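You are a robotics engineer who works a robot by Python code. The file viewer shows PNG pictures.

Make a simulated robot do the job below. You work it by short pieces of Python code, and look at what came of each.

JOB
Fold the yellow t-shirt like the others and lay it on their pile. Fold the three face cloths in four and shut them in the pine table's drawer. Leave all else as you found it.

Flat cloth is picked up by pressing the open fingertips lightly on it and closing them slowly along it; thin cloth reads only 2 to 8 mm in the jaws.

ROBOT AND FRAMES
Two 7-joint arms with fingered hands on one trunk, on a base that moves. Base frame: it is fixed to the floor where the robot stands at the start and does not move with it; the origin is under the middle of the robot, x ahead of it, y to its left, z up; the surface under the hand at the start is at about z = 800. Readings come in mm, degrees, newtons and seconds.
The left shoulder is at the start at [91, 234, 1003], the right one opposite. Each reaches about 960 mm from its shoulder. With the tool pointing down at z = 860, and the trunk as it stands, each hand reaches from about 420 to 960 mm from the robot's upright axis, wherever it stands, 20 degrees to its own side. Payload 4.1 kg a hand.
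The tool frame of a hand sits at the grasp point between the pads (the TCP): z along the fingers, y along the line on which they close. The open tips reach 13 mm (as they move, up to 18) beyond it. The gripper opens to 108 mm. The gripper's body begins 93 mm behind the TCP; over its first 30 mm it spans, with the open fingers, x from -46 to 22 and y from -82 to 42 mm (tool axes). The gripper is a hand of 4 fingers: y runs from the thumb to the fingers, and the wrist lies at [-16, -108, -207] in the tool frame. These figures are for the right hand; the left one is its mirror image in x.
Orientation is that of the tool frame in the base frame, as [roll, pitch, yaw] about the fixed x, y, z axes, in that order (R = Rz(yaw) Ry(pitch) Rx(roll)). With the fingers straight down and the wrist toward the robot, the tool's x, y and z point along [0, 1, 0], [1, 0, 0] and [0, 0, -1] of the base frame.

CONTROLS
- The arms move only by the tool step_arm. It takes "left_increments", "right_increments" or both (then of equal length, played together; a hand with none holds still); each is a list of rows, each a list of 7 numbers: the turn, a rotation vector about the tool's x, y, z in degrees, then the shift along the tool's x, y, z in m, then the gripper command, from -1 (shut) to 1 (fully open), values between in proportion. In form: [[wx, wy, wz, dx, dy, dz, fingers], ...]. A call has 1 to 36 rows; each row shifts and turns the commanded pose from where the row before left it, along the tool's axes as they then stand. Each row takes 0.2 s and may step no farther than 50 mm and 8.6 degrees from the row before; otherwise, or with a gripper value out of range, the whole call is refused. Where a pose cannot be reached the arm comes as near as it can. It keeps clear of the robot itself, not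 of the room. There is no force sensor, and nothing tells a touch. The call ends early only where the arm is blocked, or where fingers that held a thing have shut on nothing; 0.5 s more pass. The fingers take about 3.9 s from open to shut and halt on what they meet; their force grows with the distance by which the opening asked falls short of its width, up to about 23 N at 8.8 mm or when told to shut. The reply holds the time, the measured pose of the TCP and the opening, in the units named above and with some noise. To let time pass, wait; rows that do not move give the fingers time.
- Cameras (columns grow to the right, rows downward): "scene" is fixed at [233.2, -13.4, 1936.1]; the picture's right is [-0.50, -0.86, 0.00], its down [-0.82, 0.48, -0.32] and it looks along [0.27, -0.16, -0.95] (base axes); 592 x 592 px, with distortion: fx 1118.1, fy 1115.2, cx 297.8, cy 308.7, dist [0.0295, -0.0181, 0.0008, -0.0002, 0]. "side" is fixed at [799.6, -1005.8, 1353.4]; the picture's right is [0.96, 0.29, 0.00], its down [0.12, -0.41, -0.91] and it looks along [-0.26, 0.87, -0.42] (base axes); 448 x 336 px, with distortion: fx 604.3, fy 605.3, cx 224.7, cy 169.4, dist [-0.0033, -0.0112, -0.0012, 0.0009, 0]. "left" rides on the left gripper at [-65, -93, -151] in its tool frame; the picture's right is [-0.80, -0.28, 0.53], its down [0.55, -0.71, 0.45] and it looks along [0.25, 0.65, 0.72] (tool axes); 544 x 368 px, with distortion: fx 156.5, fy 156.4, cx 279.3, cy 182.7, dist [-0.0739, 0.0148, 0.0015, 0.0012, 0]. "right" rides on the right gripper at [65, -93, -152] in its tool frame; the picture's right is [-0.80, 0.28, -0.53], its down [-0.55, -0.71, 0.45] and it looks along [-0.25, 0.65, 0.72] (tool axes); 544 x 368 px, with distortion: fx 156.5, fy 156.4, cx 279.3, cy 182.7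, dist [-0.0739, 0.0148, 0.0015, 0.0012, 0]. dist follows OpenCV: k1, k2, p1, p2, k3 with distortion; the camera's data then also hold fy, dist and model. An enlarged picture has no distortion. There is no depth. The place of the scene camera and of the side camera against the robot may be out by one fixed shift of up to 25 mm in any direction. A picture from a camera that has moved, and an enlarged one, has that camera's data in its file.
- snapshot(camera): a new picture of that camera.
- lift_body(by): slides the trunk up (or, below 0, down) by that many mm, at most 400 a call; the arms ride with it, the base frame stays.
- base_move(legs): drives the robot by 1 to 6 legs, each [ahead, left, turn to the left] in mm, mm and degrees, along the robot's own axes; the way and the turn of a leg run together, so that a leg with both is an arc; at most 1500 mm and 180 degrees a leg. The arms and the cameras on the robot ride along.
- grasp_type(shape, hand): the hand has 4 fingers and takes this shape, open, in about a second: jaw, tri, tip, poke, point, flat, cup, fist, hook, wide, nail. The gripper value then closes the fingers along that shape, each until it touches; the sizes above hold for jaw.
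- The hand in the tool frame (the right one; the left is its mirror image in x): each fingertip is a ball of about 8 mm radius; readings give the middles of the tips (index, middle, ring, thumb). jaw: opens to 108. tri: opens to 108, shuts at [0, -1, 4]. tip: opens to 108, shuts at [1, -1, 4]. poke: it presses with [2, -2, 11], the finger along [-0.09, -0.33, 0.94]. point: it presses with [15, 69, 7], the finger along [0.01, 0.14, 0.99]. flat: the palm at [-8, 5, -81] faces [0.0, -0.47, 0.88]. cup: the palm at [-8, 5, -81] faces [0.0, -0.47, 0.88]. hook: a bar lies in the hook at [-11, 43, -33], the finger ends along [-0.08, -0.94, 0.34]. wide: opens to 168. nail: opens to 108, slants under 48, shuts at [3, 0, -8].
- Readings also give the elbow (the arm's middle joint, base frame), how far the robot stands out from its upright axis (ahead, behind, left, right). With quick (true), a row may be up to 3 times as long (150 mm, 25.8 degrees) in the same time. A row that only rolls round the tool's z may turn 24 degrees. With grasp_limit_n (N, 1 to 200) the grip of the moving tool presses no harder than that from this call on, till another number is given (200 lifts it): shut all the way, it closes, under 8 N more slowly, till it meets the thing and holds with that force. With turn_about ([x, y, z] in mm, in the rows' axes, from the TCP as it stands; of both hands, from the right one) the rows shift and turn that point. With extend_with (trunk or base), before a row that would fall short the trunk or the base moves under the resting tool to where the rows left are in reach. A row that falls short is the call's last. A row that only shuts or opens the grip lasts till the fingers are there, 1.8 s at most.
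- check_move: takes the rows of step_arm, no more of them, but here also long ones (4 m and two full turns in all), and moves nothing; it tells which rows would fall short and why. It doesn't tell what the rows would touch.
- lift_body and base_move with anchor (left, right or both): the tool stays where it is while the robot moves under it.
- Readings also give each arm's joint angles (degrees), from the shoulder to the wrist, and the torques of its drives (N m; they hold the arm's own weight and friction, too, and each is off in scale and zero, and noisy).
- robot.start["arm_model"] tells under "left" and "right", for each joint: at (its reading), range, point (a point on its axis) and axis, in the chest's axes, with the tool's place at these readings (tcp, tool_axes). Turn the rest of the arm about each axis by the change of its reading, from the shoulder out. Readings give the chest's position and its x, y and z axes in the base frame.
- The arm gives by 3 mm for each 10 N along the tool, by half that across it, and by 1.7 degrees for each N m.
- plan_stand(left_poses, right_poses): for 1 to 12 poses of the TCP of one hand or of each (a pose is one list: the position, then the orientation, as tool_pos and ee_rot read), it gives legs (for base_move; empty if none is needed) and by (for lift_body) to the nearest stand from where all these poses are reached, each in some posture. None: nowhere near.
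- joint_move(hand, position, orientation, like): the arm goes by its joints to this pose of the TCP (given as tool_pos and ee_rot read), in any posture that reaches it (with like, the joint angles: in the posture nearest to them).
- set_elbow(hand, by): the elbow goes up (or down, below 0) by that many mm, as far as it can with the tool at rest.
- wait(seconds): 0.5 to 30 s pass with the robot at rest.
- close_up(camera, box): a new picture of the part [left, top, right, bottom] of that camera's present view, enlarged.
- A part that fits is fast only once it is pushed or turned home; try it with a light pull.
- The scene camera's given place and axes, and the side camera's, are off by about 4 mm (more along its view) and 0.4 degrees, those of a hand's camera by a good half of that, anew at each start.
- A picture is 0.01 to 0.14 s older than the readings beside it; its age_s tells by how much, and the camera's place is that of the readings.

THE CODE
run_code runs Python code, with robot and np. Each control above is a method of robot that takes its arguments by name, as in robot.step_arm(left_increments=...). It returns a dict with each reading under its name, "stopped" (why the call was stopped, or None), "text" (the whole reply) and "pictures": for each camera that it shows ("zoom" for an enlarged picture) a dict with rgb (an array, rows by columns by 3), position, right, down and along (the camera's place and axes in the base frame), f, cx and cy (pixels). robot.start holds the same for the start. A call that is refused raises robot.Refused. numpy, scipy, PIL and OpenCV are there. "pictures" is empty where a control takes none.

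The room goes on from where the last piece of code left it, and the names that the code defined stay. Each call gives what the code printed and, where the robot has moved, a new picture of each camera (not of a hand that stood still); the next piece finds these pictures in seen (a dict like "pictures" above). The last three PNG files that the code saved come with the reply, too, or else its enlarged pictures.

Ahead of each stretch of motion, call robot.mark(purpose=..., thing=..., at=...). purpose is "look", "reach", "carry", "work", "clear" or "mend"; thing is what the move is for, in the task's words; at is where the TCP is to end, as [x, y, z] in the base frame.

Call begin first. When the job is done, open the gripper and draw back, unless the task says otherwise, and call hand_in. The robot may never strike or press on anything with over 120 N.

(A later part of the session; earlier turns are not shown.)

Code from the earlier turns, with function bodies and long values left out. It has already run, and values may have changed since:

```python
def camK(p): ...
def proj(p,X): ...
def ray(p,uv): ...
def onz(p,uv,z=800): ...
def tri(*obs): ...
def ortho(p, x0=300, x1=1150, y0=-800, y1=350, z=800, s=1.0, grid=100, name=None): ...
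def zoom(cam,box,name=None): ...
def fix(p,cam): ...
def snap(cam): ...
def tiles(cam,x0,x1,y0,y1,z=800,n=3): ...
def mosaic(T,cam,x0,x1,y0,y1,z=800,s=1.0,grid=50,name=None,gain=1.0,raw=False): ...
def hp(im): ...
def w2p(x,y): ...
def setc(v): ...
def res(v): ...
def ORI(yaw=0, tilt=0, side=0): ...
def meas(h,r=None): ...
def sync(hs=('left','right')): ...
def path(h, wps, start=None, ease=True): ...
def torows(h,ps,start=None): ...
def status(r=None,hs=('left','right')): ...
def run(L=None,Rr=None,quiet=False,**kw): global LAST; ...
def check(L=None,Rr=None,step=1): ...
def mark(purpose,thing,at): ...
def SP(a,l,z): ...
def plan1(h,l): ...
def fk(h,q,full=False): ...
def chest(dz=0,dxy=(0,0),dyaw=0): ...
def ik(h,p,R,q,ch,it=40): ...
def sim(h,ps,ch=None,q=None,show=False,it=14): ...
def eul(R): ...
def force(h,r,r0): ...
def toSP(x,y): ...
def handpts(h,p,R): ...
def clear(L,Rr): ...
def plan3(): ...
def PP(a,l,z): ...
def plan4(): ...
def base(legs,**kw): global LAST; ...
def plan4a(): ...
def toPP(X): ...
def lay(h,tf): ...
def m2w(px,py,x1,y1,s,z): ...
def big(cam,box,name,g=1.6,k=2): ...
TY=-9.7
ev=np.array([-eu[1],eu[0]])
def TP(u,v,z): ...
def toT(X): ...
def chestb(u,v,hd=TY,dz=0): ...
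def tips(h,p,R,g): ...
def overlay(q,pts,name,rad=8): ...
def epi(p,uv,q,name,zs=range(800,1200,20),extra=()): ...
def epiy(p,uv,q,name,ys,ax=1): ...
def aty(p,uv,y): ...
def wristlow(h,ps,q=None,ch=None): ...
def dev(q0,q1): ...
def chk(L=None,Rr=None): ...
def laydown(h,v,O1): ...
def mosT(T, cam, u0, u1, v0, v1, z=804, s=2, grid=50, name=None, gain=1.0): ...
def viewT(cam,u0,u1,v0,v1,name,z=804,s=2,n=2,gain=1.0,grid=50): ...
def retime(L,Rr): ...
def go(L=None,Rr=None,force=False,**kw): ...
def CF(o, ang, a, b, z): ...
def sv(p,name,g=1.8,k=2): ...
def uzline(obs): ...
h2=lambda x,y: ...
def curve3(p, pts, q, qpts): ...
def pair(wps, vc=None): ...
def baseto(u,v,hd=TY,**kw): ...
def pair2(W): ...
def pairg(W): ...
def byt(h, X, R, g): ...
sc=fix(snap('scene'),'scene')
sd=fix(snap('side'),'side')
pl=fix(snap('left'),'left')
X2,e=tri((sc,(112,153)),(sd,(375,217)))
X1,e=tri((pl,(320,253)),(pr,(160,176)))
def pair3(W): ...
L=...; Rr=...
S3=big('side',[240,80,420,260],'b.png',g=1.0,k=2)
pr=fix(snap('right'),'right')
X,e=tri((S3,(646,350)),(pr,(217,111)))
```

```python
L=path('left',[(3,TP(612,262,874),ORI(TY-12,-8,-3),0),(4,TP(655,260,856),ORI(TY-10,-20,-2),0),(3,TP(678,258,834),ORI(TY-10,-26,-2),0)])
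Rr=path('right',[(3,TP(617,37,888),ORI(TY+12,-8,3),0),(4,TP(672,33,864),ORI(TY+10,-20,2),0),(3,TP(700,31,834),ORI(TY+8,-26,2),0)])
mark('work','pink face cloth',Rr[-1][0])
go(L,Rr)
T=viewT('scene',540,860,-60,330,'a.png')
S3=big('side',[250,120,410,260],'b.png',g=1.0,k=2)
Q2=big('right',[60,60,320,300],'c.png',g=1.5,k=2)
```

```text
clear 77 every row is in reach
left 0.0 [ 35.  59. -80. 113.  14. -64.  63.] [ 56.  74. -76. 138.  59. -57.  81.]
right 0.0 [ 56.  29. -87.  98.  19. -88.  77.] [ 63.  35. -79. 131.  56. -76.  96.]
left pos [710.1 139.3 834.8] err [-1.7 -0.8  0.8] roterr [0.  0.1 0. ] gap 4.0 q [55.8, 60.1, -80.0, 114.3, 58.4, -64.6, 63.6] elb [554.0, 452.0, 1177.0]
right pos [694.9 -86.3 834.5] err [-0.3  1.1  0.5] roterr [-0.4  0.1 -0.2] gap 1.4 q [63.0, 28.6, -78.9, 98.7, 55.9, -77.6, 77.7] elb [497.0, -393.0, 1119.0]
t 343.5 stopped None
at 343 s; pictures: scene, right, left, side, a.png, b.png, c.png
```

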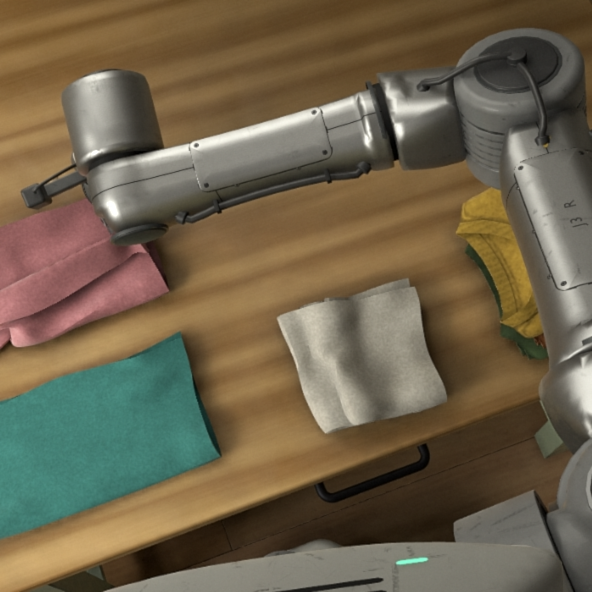

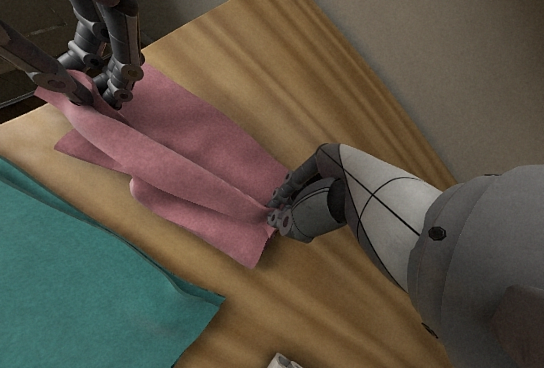

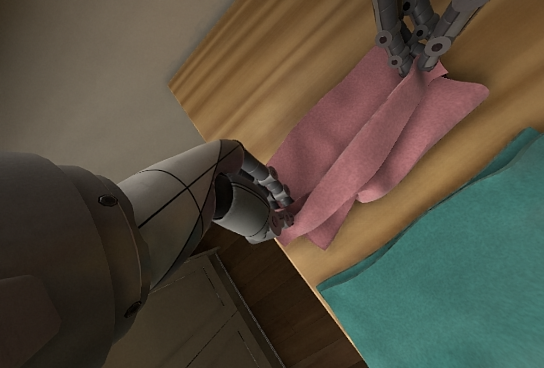

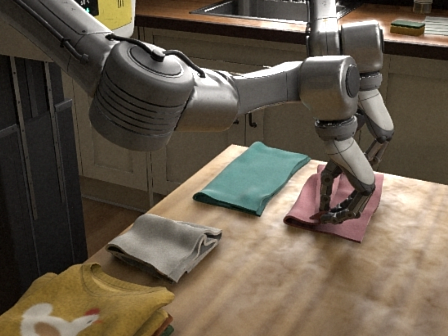

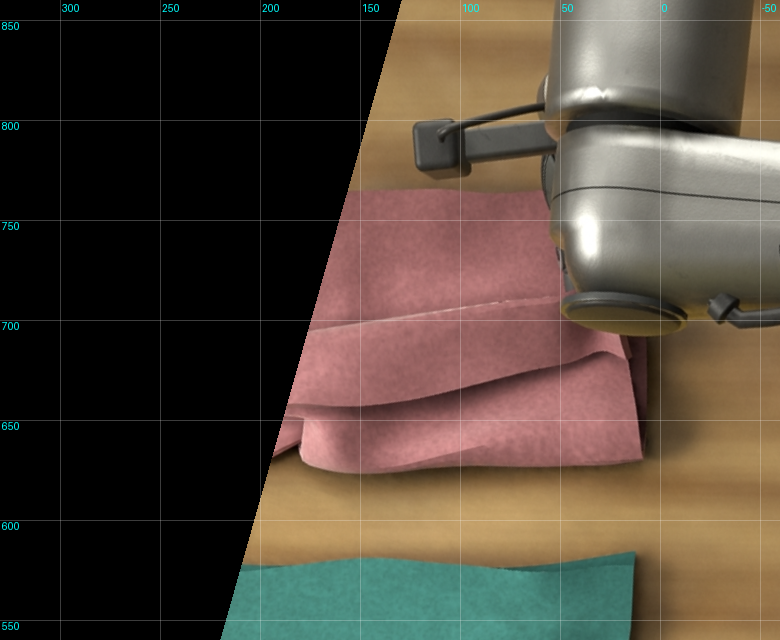

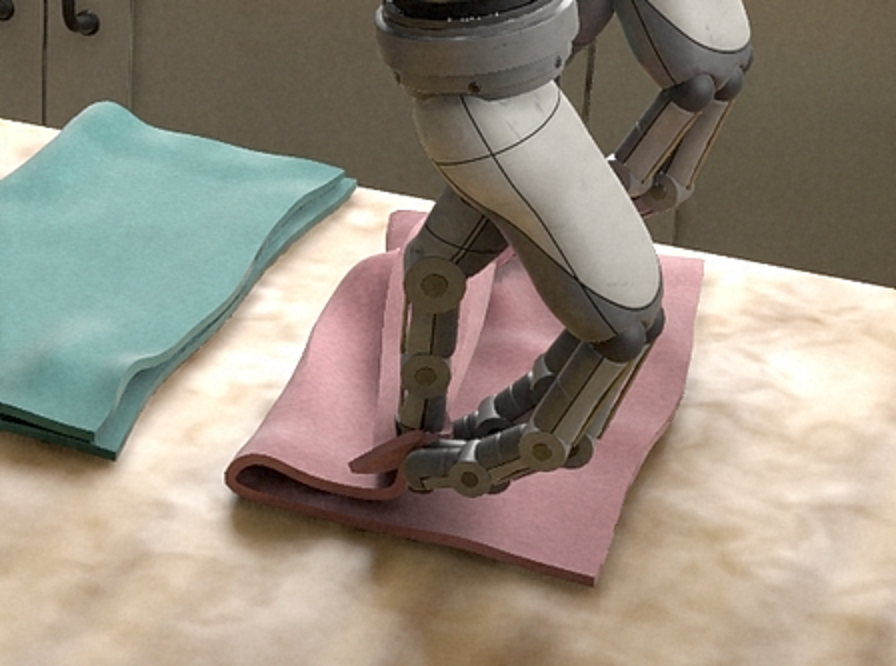

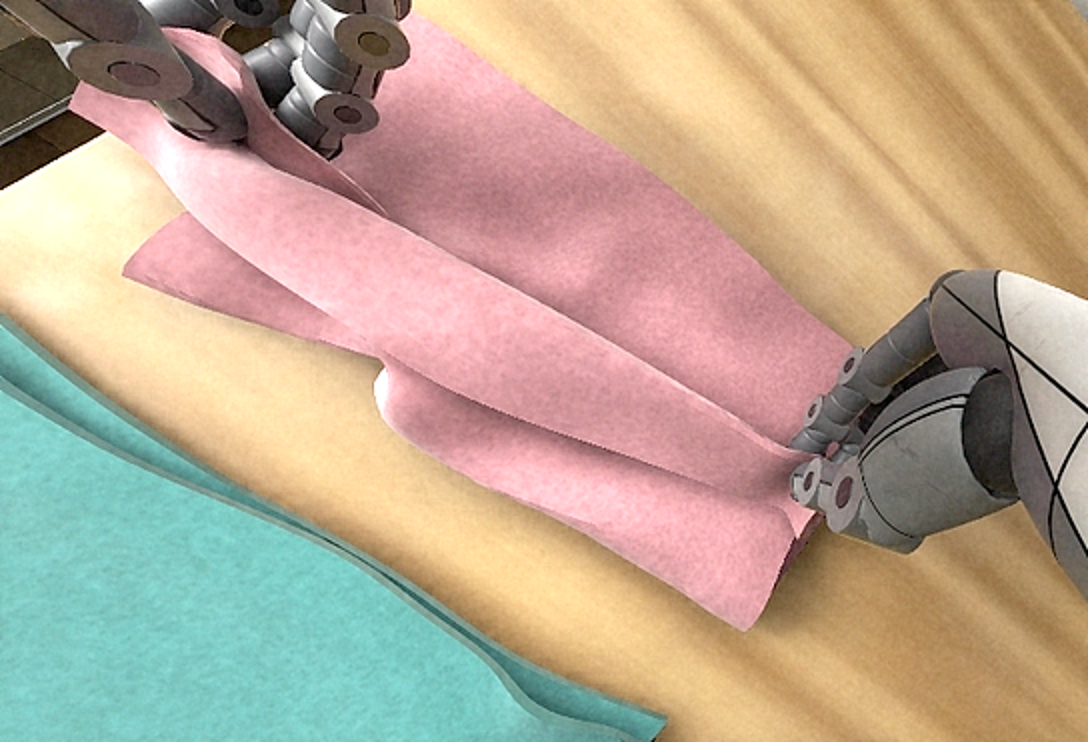

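```python
status()
Rr=path('right',[(3,TP(705,28,839),None,20),(3,TP(722,14,862),ORI(TY+10,-20,2),36),(4,TP(735,-25,915),ORI(TY+22,-10,2),44)])
mark('clear','pink face cloth',Rr[-1][0])
go(None,Rr)
T=viewT('scene',540,860,-60,330,'a.png')
S3=big('side',[250,120,410,260],'b.png',g=1.0,k=2)
Q2=big('left',[240,50,500,280],'c.png',g=1.4,k=2)
```

```text
left pos [710.1 139.3 834.8] err [-1.7 -0.8  0.8] roterr [0.  0.1 0. ] gap 4.0 q [55.8, 60.1, -80.0, 114.3, 58.4, -64.6, 63.6] elb [554.0, 452.0, 1177.0]
right pos [694.9 -86.3 834.5] err [-0.3  1.1  0.5] roterr [-0.4  0.1 -0.2] gap 1.4 q [63.0, 28.6, -78.9, 98.7, 55.9, -77.6, 77.7] elb [497.0, -393.0, 1119.0]
t 343.5 stopped None
clear 77 every row is in reach
right 0.0 [ 63.  29. -79.  98.  47. -77.  66.] [ 64.  43. -77. 112.  57. -68.  77.]
right pos [ 720.1 -148.1  915.7] err [-0.2  0.4  0.7] roterr [-0.3 -0.2  0.1] gap 43.0 q [64.4, 43.0, -77.1, 112.8, 46.8, -69.0, 67.0] elb [466.1, -472.0, 1166.0]
t 346.1 stopped None
at 346 s; pictures: scene, right, side, a.png, b.png, c.png
```

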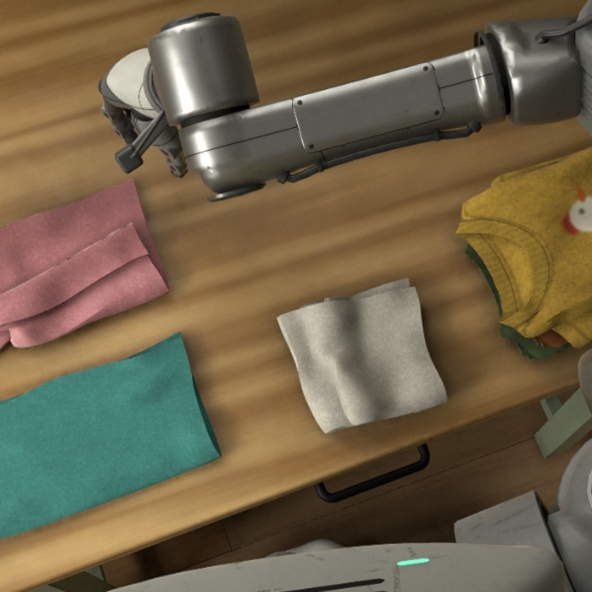

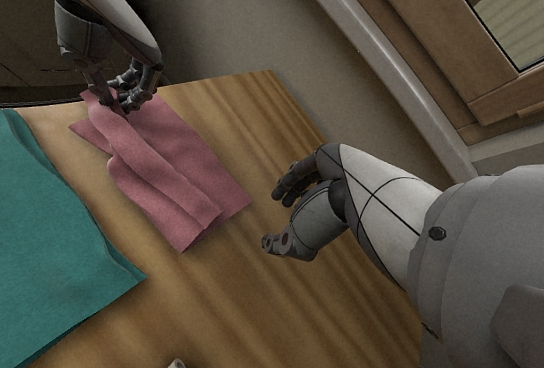

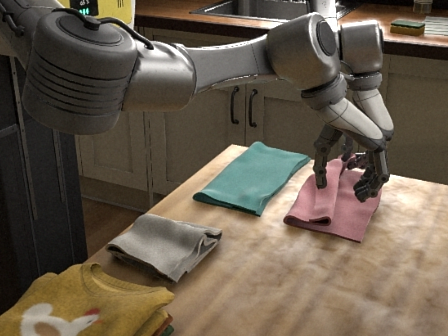

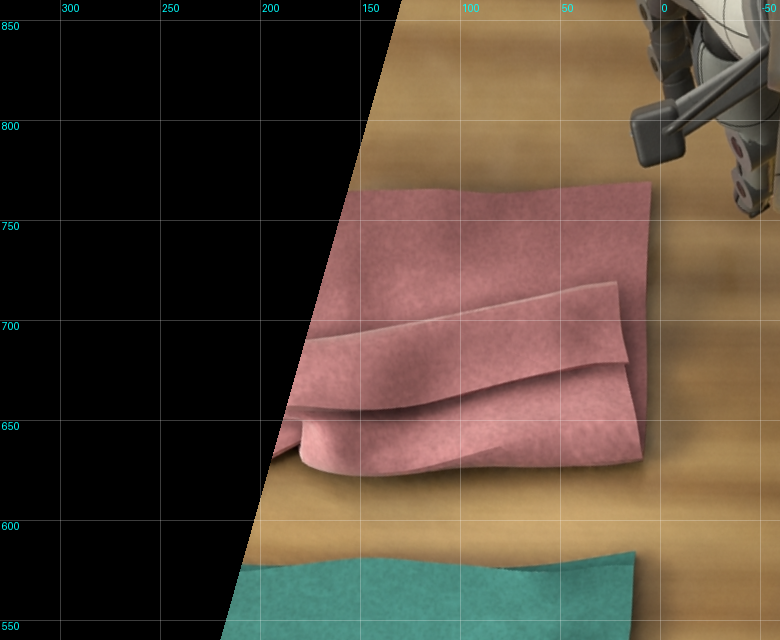

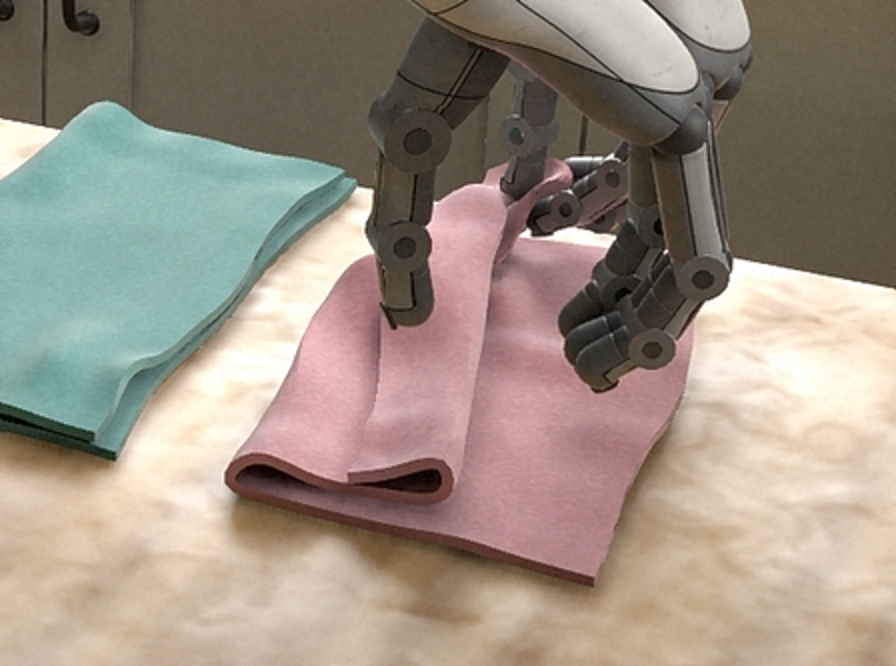

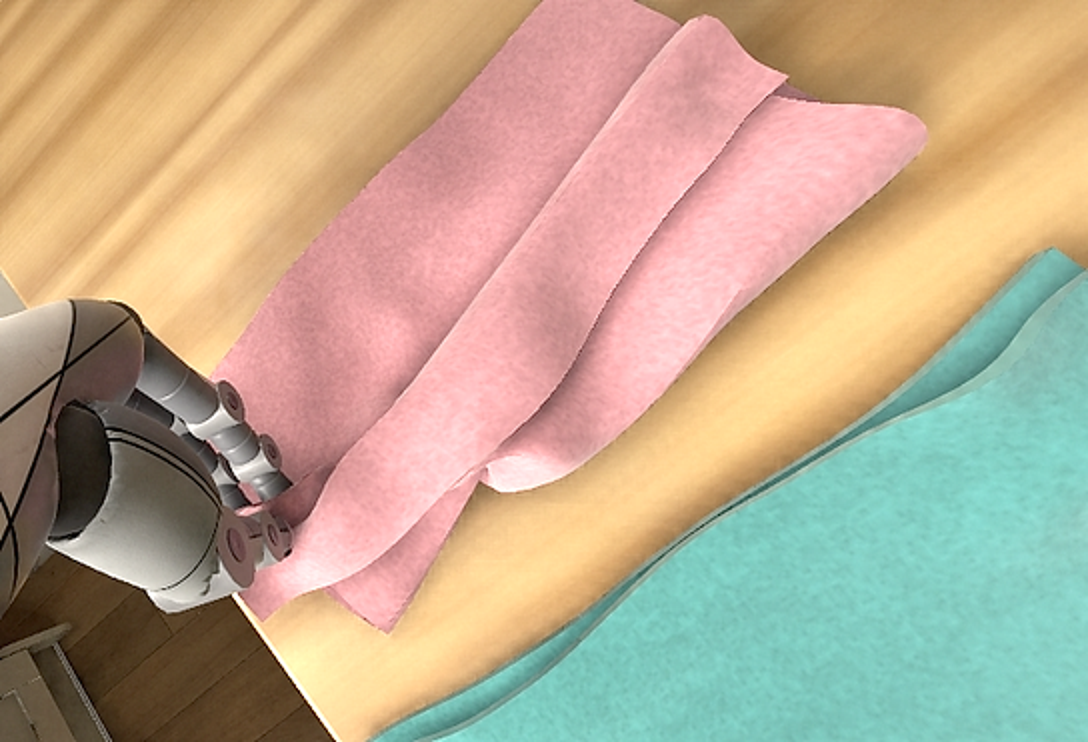

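```python
Q1=big('right',[60,70,270,270],'a.png',g=1.5,k=2)
Q3=big('scene',[0,170,190,360],'b.png',g=1.3,k=2)
eL=[(788,77),(730,140),(670,210),(620,280),(575,360),(530,415),(485,465),(430,505),(385,550),(335,582),(265,620)]
X=None
```

```text
at 346 s; pictures: a.png, b.png
```

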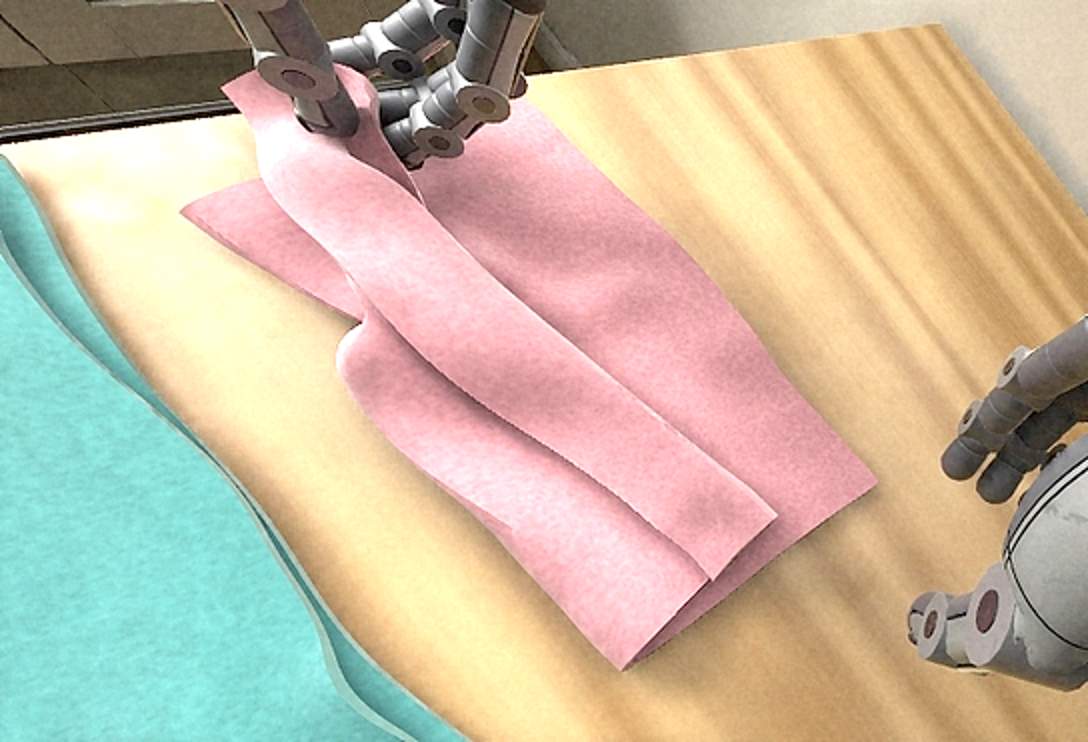

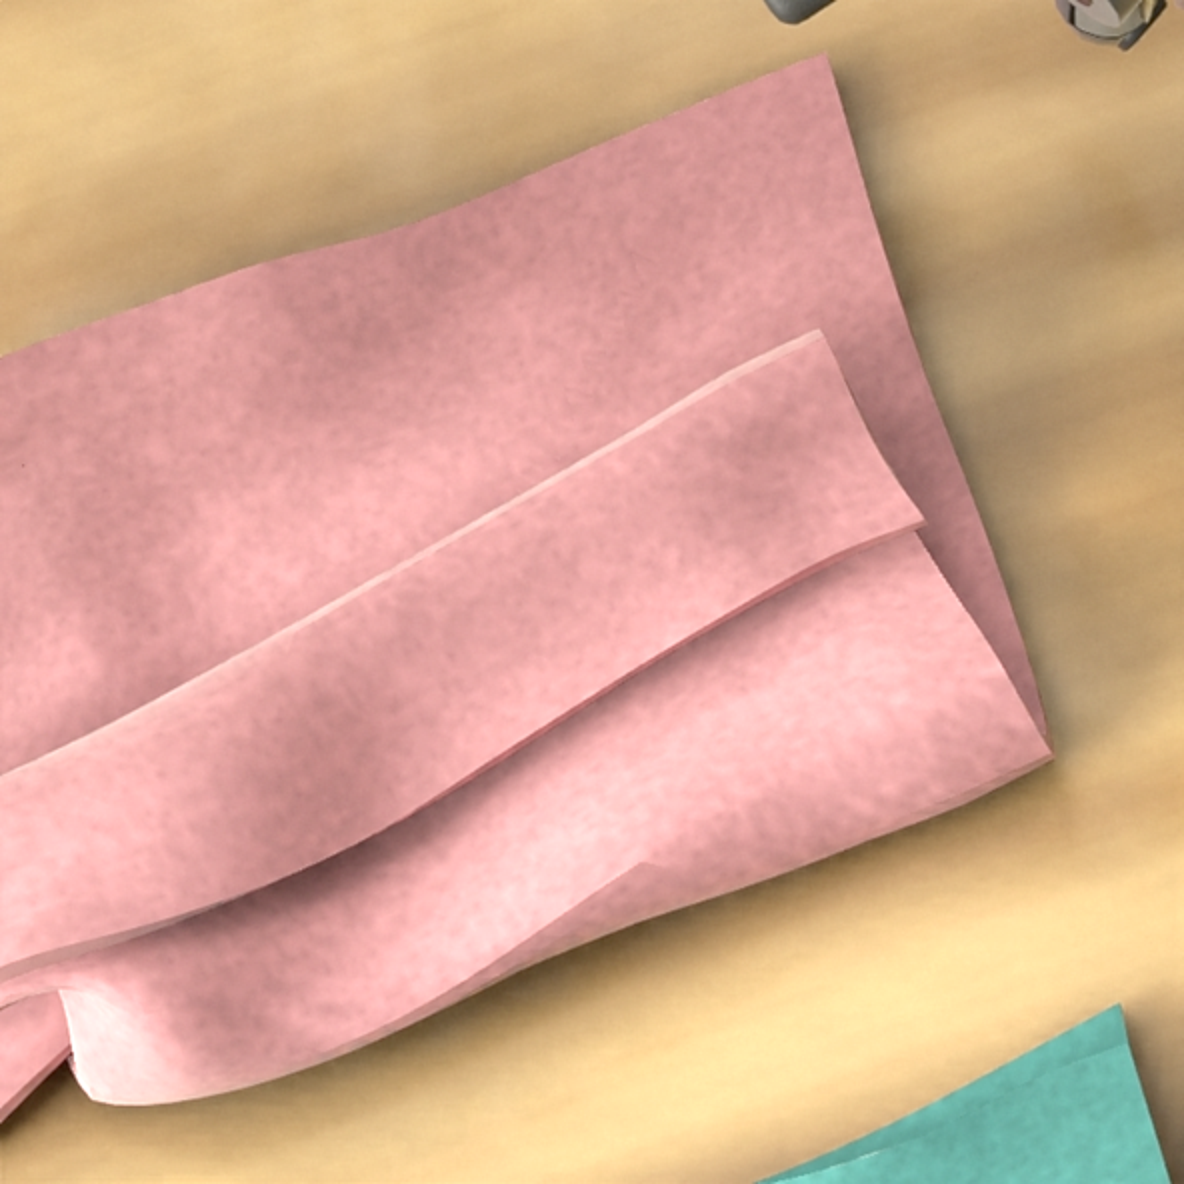

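```python
eR=[(713,580),(660,530),(600,480),(530,437),(460,385),(400,335),(355,285),(310,235),(270,195),(255,140),(222,90)]
print('edge by scene+left');_=curve3(Q3,[(924,521),(830,556),(720,615),(600,690),(470,775),(330,855),(180,910),(20,960)],Q2,eL)
print('edge by scene+right');_=curve3(Q3,[(924,521),(830,556),(720,615),(600,690),(470,775),(330,855),(180,910),(20,960)],Q1,eR)
for nm,a,b in (('crest right',(820,331),(778,516)),('fold right',(1052,755),(622,670)),('far right',(826,55),(877,483))):
    X,e=tri((Q3,a),(Q1,b));print(nm,toT(X),e)
X,e=tri((Q2,(388,632)),(Q1,(180,211)));print('fold left',toT(X),e)
X,e=tri((Q2,(265,620)),(Q1,(222,90)));print('hem left corner',toT(X),e)
X,e=tri((Q2,(483,472)),(Q1,(365,318)),(Q3,(62,988)));print('kink',toT(X),e)
```

```text
edge by scene+left
(924, 521) [673.6  16.  816.4] 0.0
(830, 556) [671.4  32.9 821. ] 0.2
(720, 615) [668.4  53.6 819.5] 0.0
(600, 690) [663.8  76.7 816.9] 0.2
(470, 775) [656.8 101.8 817. ] 0.0
(330, 855) [648.7 127.1 824.5] 0.2
(180, 910) [644.1 152.  834.6] 0.0
(20, 960) [641.  177.4 845.1] 0.2
edge by scene+right
(924, 521) [674.1  16.3 815.5] 0.6
(830, 556) [671.7  32.8 820.1] 0.0
(720, 615) [669.   53.6 817.8] 0.2
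(600, 690) [665.   77.  813.5] 0.0
(470, 775) [657.2 101.8 815.8] 0.2
(330, 855) [649.7 127.5 821.6] 0.0
(180, 910) [643.8 151.8 835.1] 0.2
(20, 960) [641.5 177.7 843.6] 0.0
crest right [711.2  22.  821.3] [0.3, 0.3]
fold right [629.3   9.3 807.2] [0.4, 0.4]
far right [763.    5.1 815.3] [0.5, 0.5]
fold left [613.  248.4 811. ] [0.0, 0.0]
hem left corner [646.7 280.8 827.8] [0.1, 0.1]
kink [638.7 177.1 825.7] [2.9, 2.0, 3.3]
at 346 s; pictures: none, as the robot has not moved
```

```python
Rt=ORI(TY+14,12,0);g=56
Rr=path('right',[(6,byt('right',TP(652,46,848),Rt,g),Rt,g),(3,byt('right',TP(657,48,823),Rt,g),Rt,g),(4,byt('right',TP(690,46,824),Rt,g),Rt,g),(4,byt('right',TP(728,43,834),Rt,g),Rt,g),(3,byt('right',TP(742,36,868),Rt,g),Rt,g)])
mark('mend','pink face cloth',Rr[-1][0])
go(None,Rr)
T=viewT('scene',540,860,-60,330,'a.png')
S3=big('side',[250,120,410,260],'b.png',g=1.0,k=2)
Q2=big('left',[240,50,500,280],'c.png',g=1.4,k=2)
```

```text
clear 83 every row is in reach
right 0.0 [ 50.  29. -87. 100.  -0. -79.  69.] [ 63.  42. -77. 116.  44. -67.  91.]
right pos [771.9 -84.1 878.8] err [0.1 1.  0.2] roterr [-0.2 -0.1  0.2] gap 55.1 q [56.8, 30.9, -81.6, 103.4, 9.6, -68.9, 85.3] elb [469.0, -414.0, 1087.0]
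t 350.6 stopped None
at 351 s; pictures: scene, right, side, a.png, b.png, c.png
```

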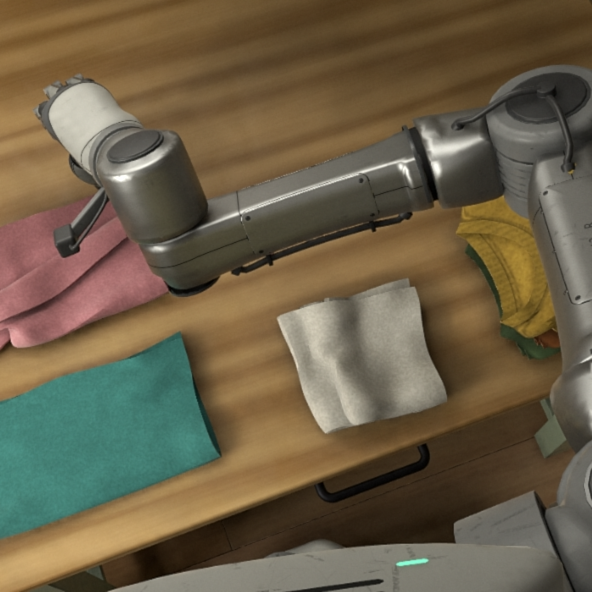

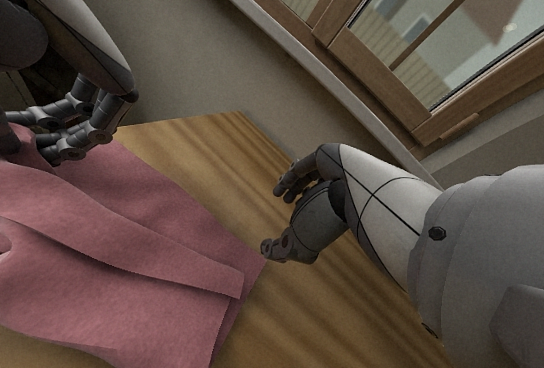

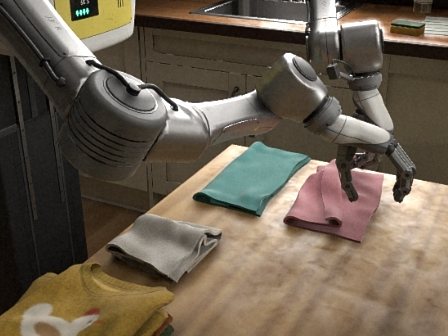

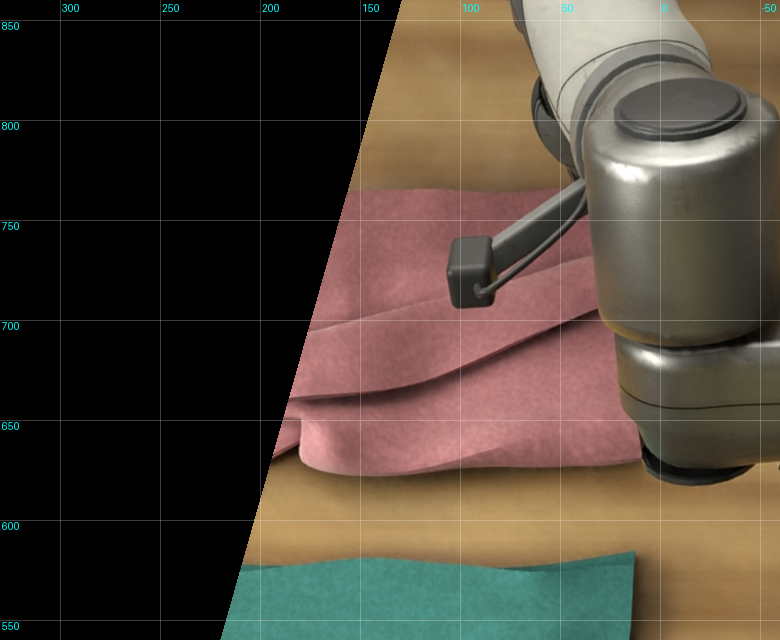

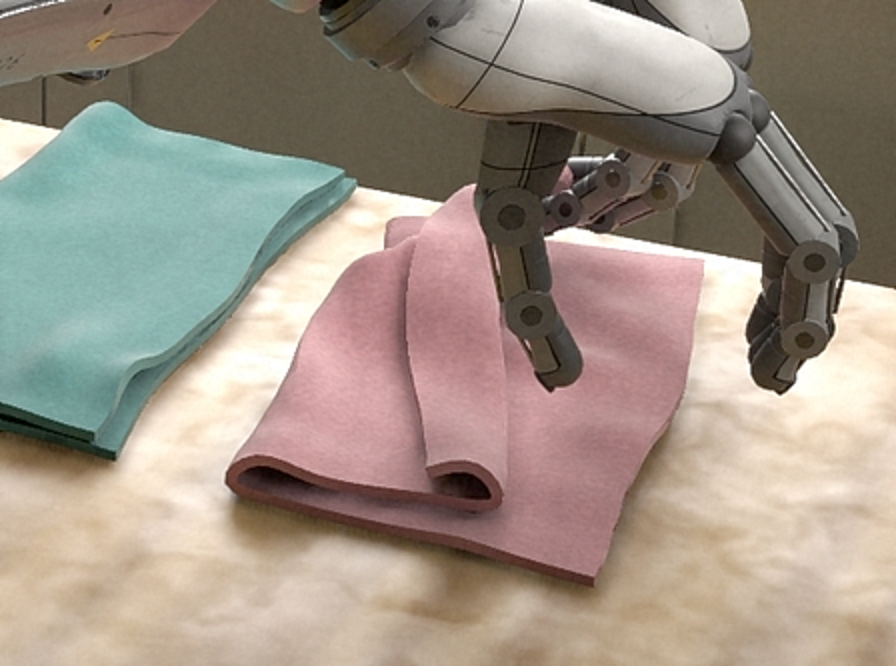

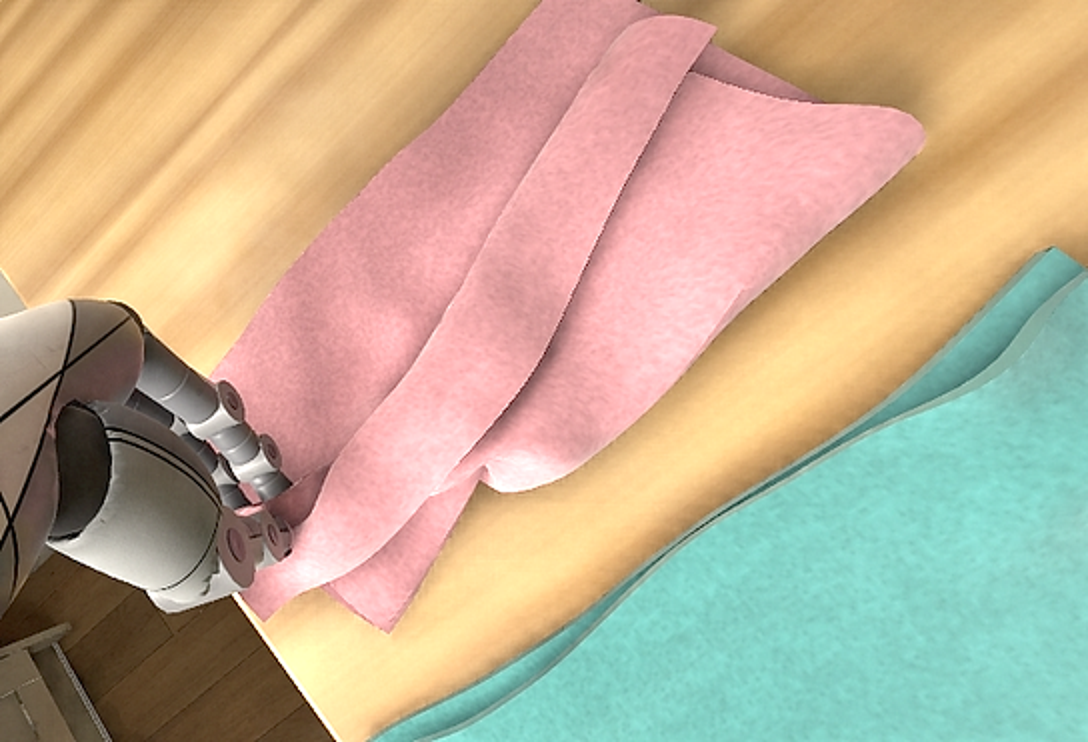

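```python
Q1=big('right',[60,200,290,350],'a.png',g=1.6,k=2)
S4=big('side',[300,185,370,240],'b.png',g=1.0,k=2)
```

```text
at 351 s; pictures: a.png, b.png
```

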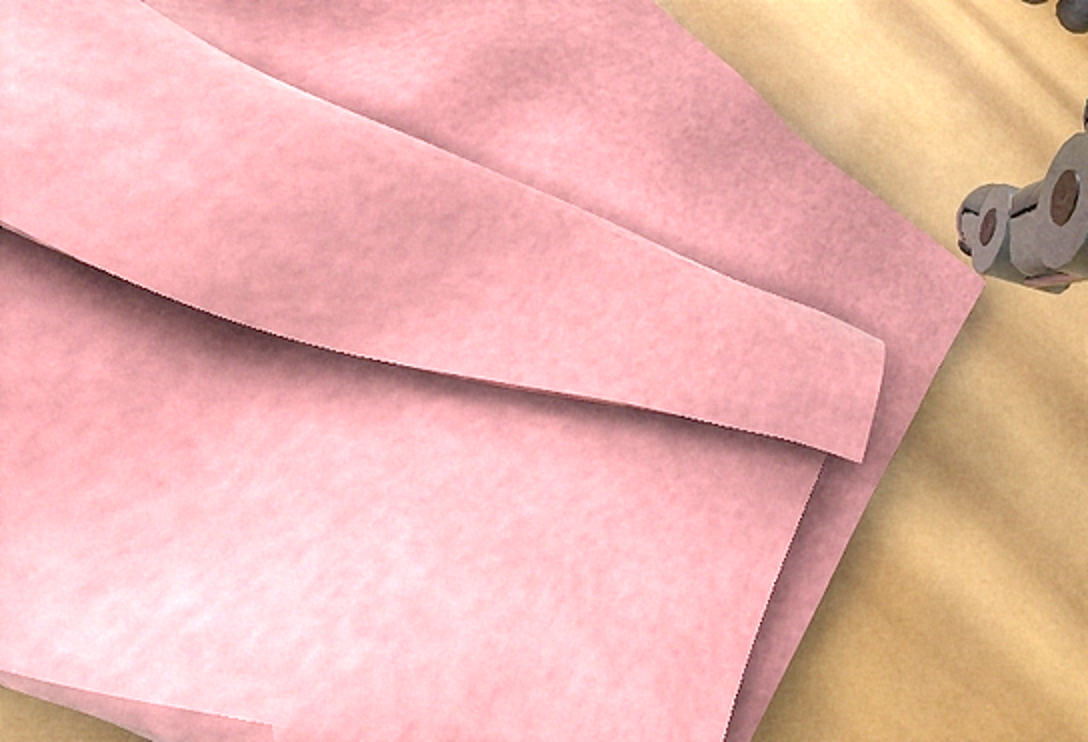

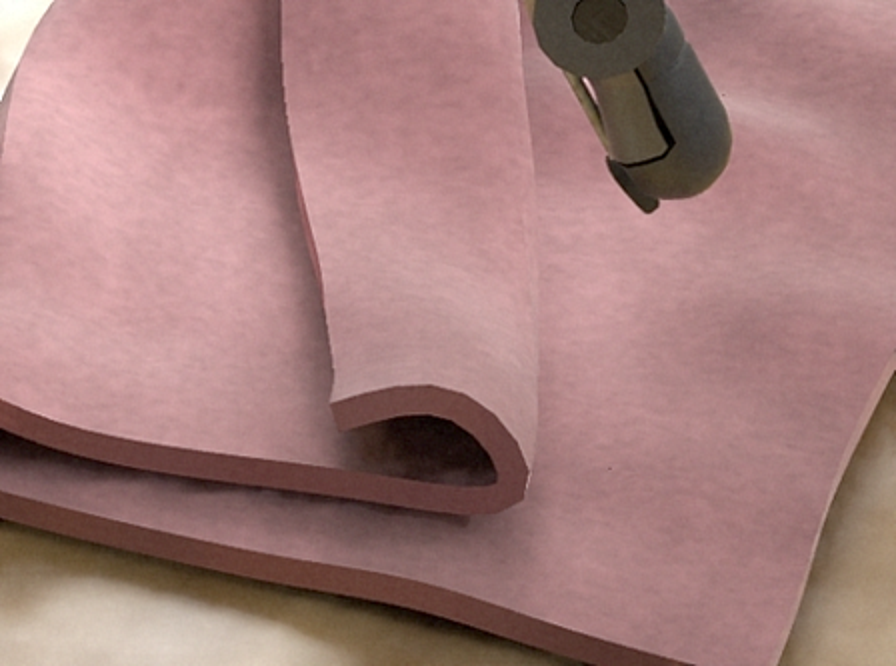

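```python
X,e=tri((Q1,(862,462)),(S4,(332,403)),(Q2,(718,27)));print('hem corner top',toT(X),e)
def atv(p,uv,v):
    c,D=ray(p,uv);D=D[0];return toT(c+D*(v-c[:2]@ev)/(D[:2]@ev))
v0=toT(X)[1]
for nm,uv in (('edge under',(342,431)),('top',(420,385)),('crest',(528,480)),('layer top',(330,468)),('layer top2',(200,450)),('inner',(497,470))): print(nm,atv(S4,uv,v0+2))
_=curve3(Q1,[(760,435),(640,407),(500,382),(350,352),(200,305),(50,245)],Q2,[(718,27),(680,90),(630,175),(585,265),(550,345),(510,405),(470,455),(430,500)])
```

```text
hem corner top [700.8  20.2 825.6] [0.6, 0.2, 0.5]
edge under [702.2  22.2 820.3]
top [712.8  22.2 830.4]
crest [729.3  22.2 819.3]
layer top [700.9  22.2 813.9]
layer top2 [681.8  22.2 811.9]
inner [724.8  22.2 819.7]
(760, 435) [693.2  43.  820.3] 0.0
(640, 407) [684.4  67.8 817.4] 0.2
(500, 382) [673.7  92.8 815.1] 0.0
(350, 352) [663.5 116.1 817.9] 0.0
(200, 305) [655.7 136.1 827.1] 0.0
(50, 245) [650.5 155.7 831.4] 0.0
at 351 s; pictures: none, as the robot has not moved
```

```python
Rr=path('right',[(4,byt('right',TP(688,46,850),Rt,g),Rt,g),(3,byt('right',TP(681,46,821.5),Rt,g),Rt,g),(8,byt('right',TP(752,38,821),Rt,g),Rt,g)])
mark('mend','pink face cloth',Rr[-1][0])
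go(None,Rr)
S3=big('side',[250,120,410,260],'b.png',g=1.0,k=2)
Q2=big('left',[240,30,500,280],'c.png',g=1.4,k=2)
```

```text
clear 83 every row is in reach
right 0.0 [ 51.  28. -86.  95.   1. -74.  86.] [ 56.  31. -82. 108.   9. -62.  90.]
right pos [781.9 -84.6 832.2] err [-0.1  0.3  0.6] roterr [-0.2 -0.1  0.2] gap 55.2 q [54.5, 28.4, -83.7, 95.8, 6.0, -63.2, 86.8] elb [463.0, -402.0, 1067.0]
t 354.2 stopped None
at 354 s; pictures: scene, right, side, b.png, c.png
```

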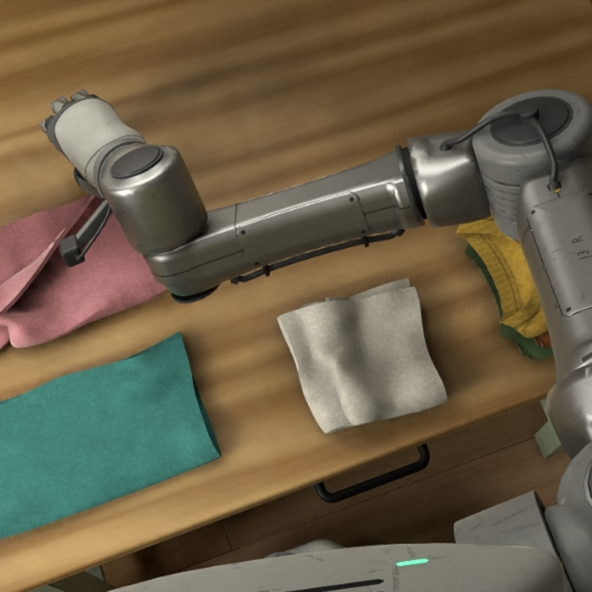

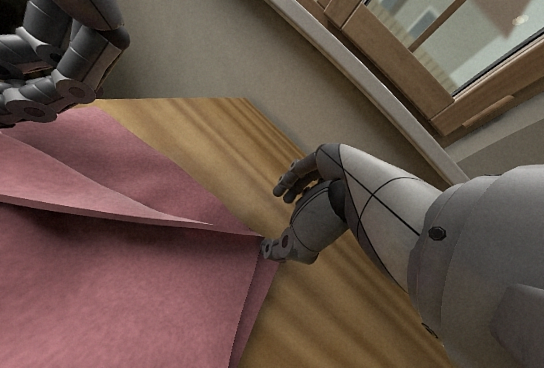

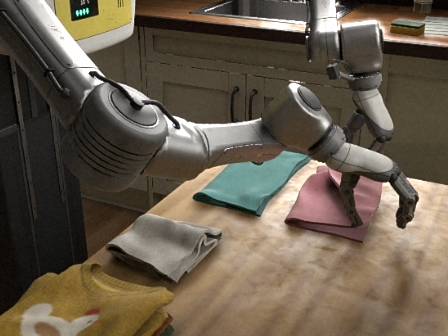

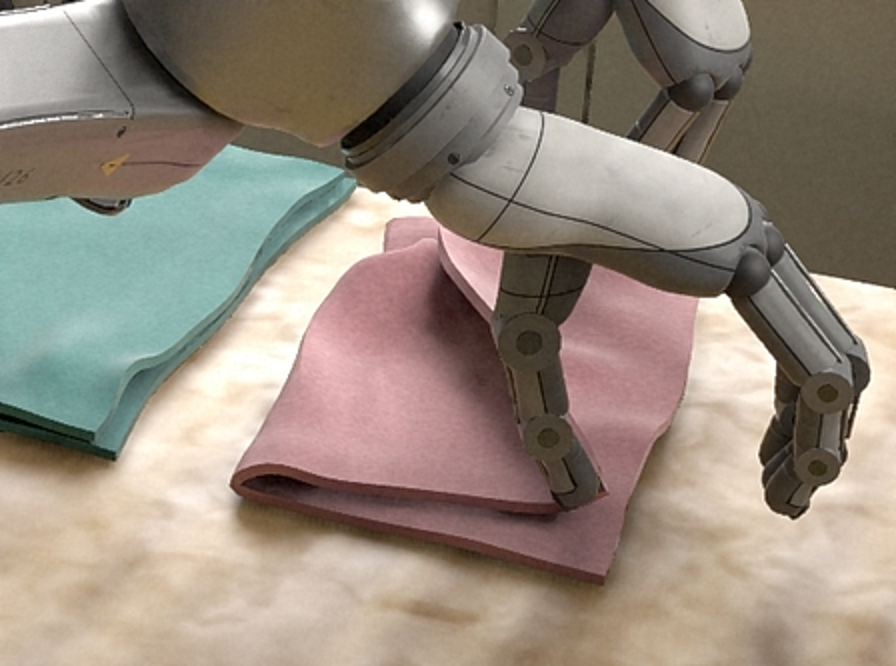

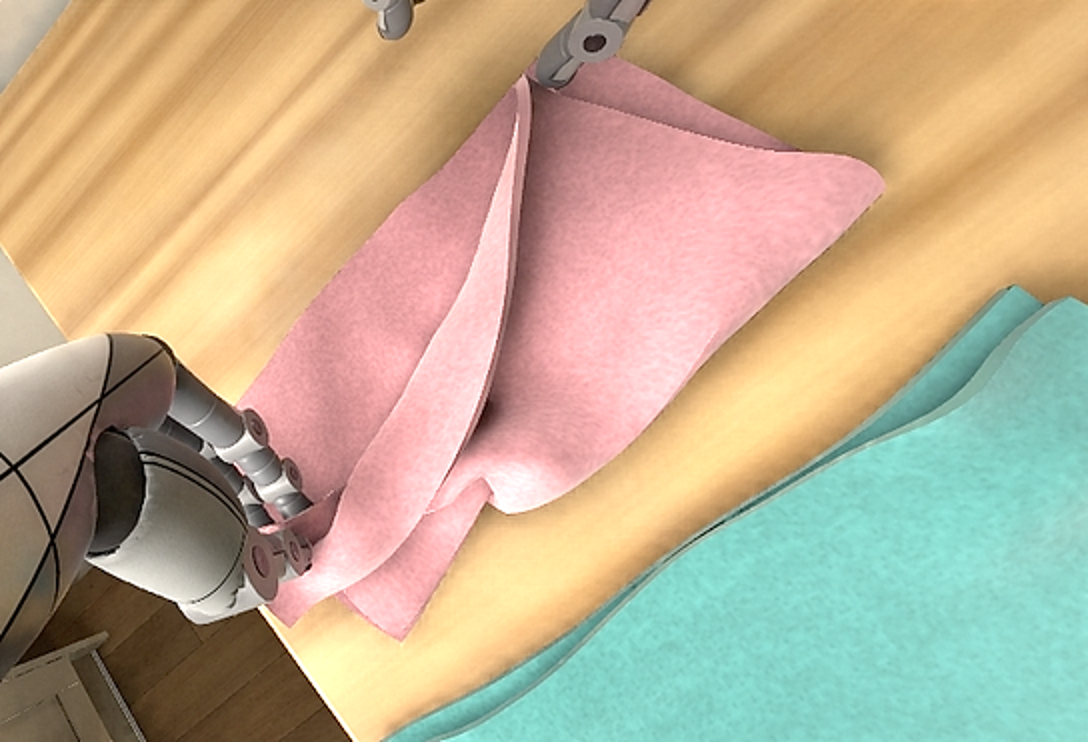

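```python
L=path('left',[(3,TP(686,262,842),None,22),(3,TP(706,275,866),ORI(TY-12,-20,-2),38),(4,TP(715,300,915),ORI(TY-18,-10,-2),46)])
mark('clear','pink face cloth',L[-1][0])
go(L,None)
S3=big('side',[250,120,410,260],'b.png',g=1.0,k=2)
Q2=big('left',[270,40,520,290],'c.png',g=1.4,k=2)
```

```text
clear 92 every row is in reach
left 0.0 [ 55.  60. -80. 112.  52. -64.  55.] [ 57.  72. -75. 120.  60. -53.  63.]
left pos [754.4 174.9 916.3] err [-0.9 -0.3  1.3] roterr [-0.2  0.2 -0.1] gap 43.9 q [55.8, 72.5, -75.7, 121.0, 52.2, -53.1, 55.8] elb [515.0, 505.0, 1227.0]
t 356.7 stopped None
at 357 s; pictures: scene, left, side, b.png, c.png
```

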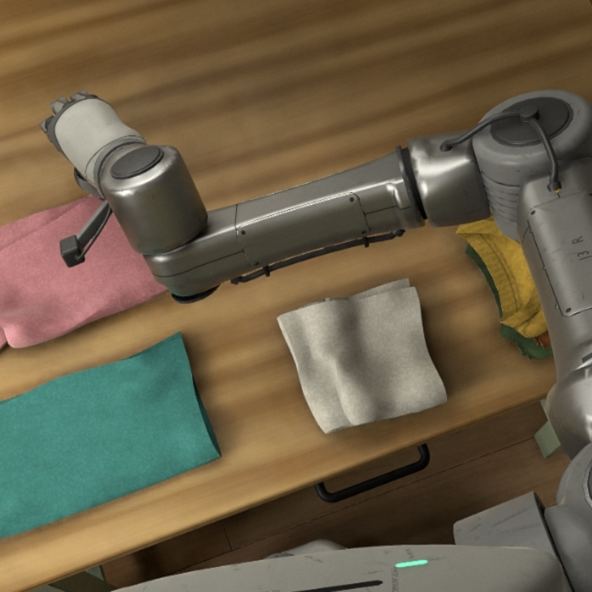

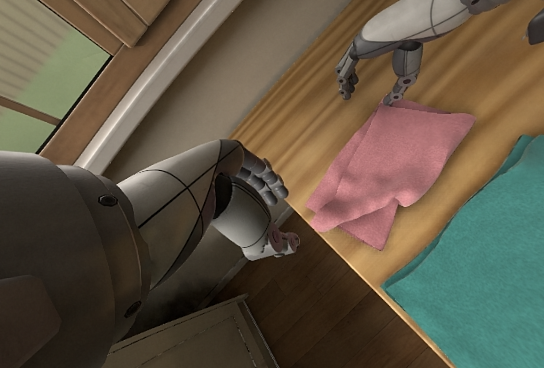

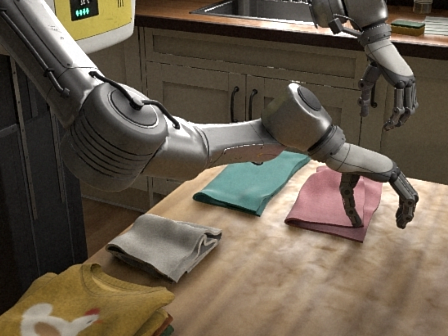

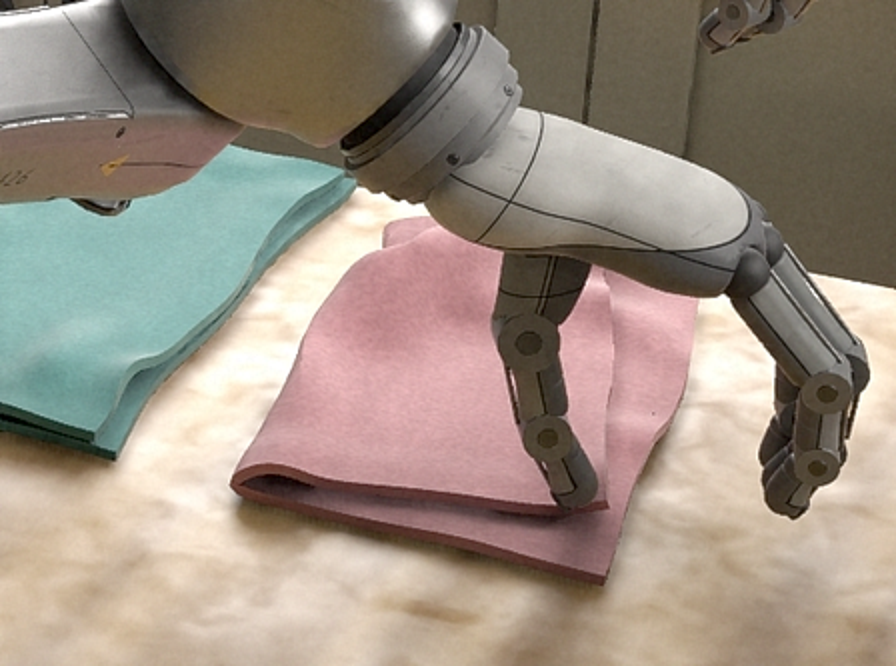

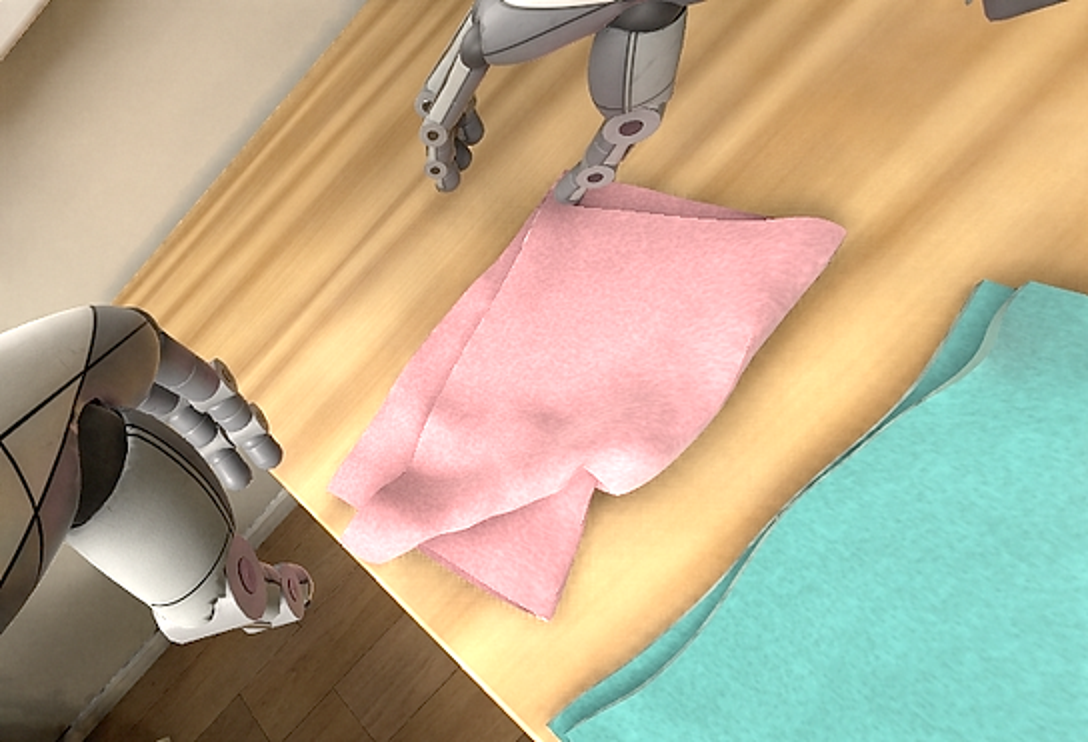

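```python
Q2=big('left',[295,175,420,265],'a.png',g=1.25,k=2)
Q1=big('right',[0,70,300,330],'b.png',g=1.5,k=2)
T=viewT('left',580,800,-20,320,'c.png',s=3,n=2,z=812,gain=1.2)
```

```text
at 357 s; pictures: a.png, b.png, c.png
```

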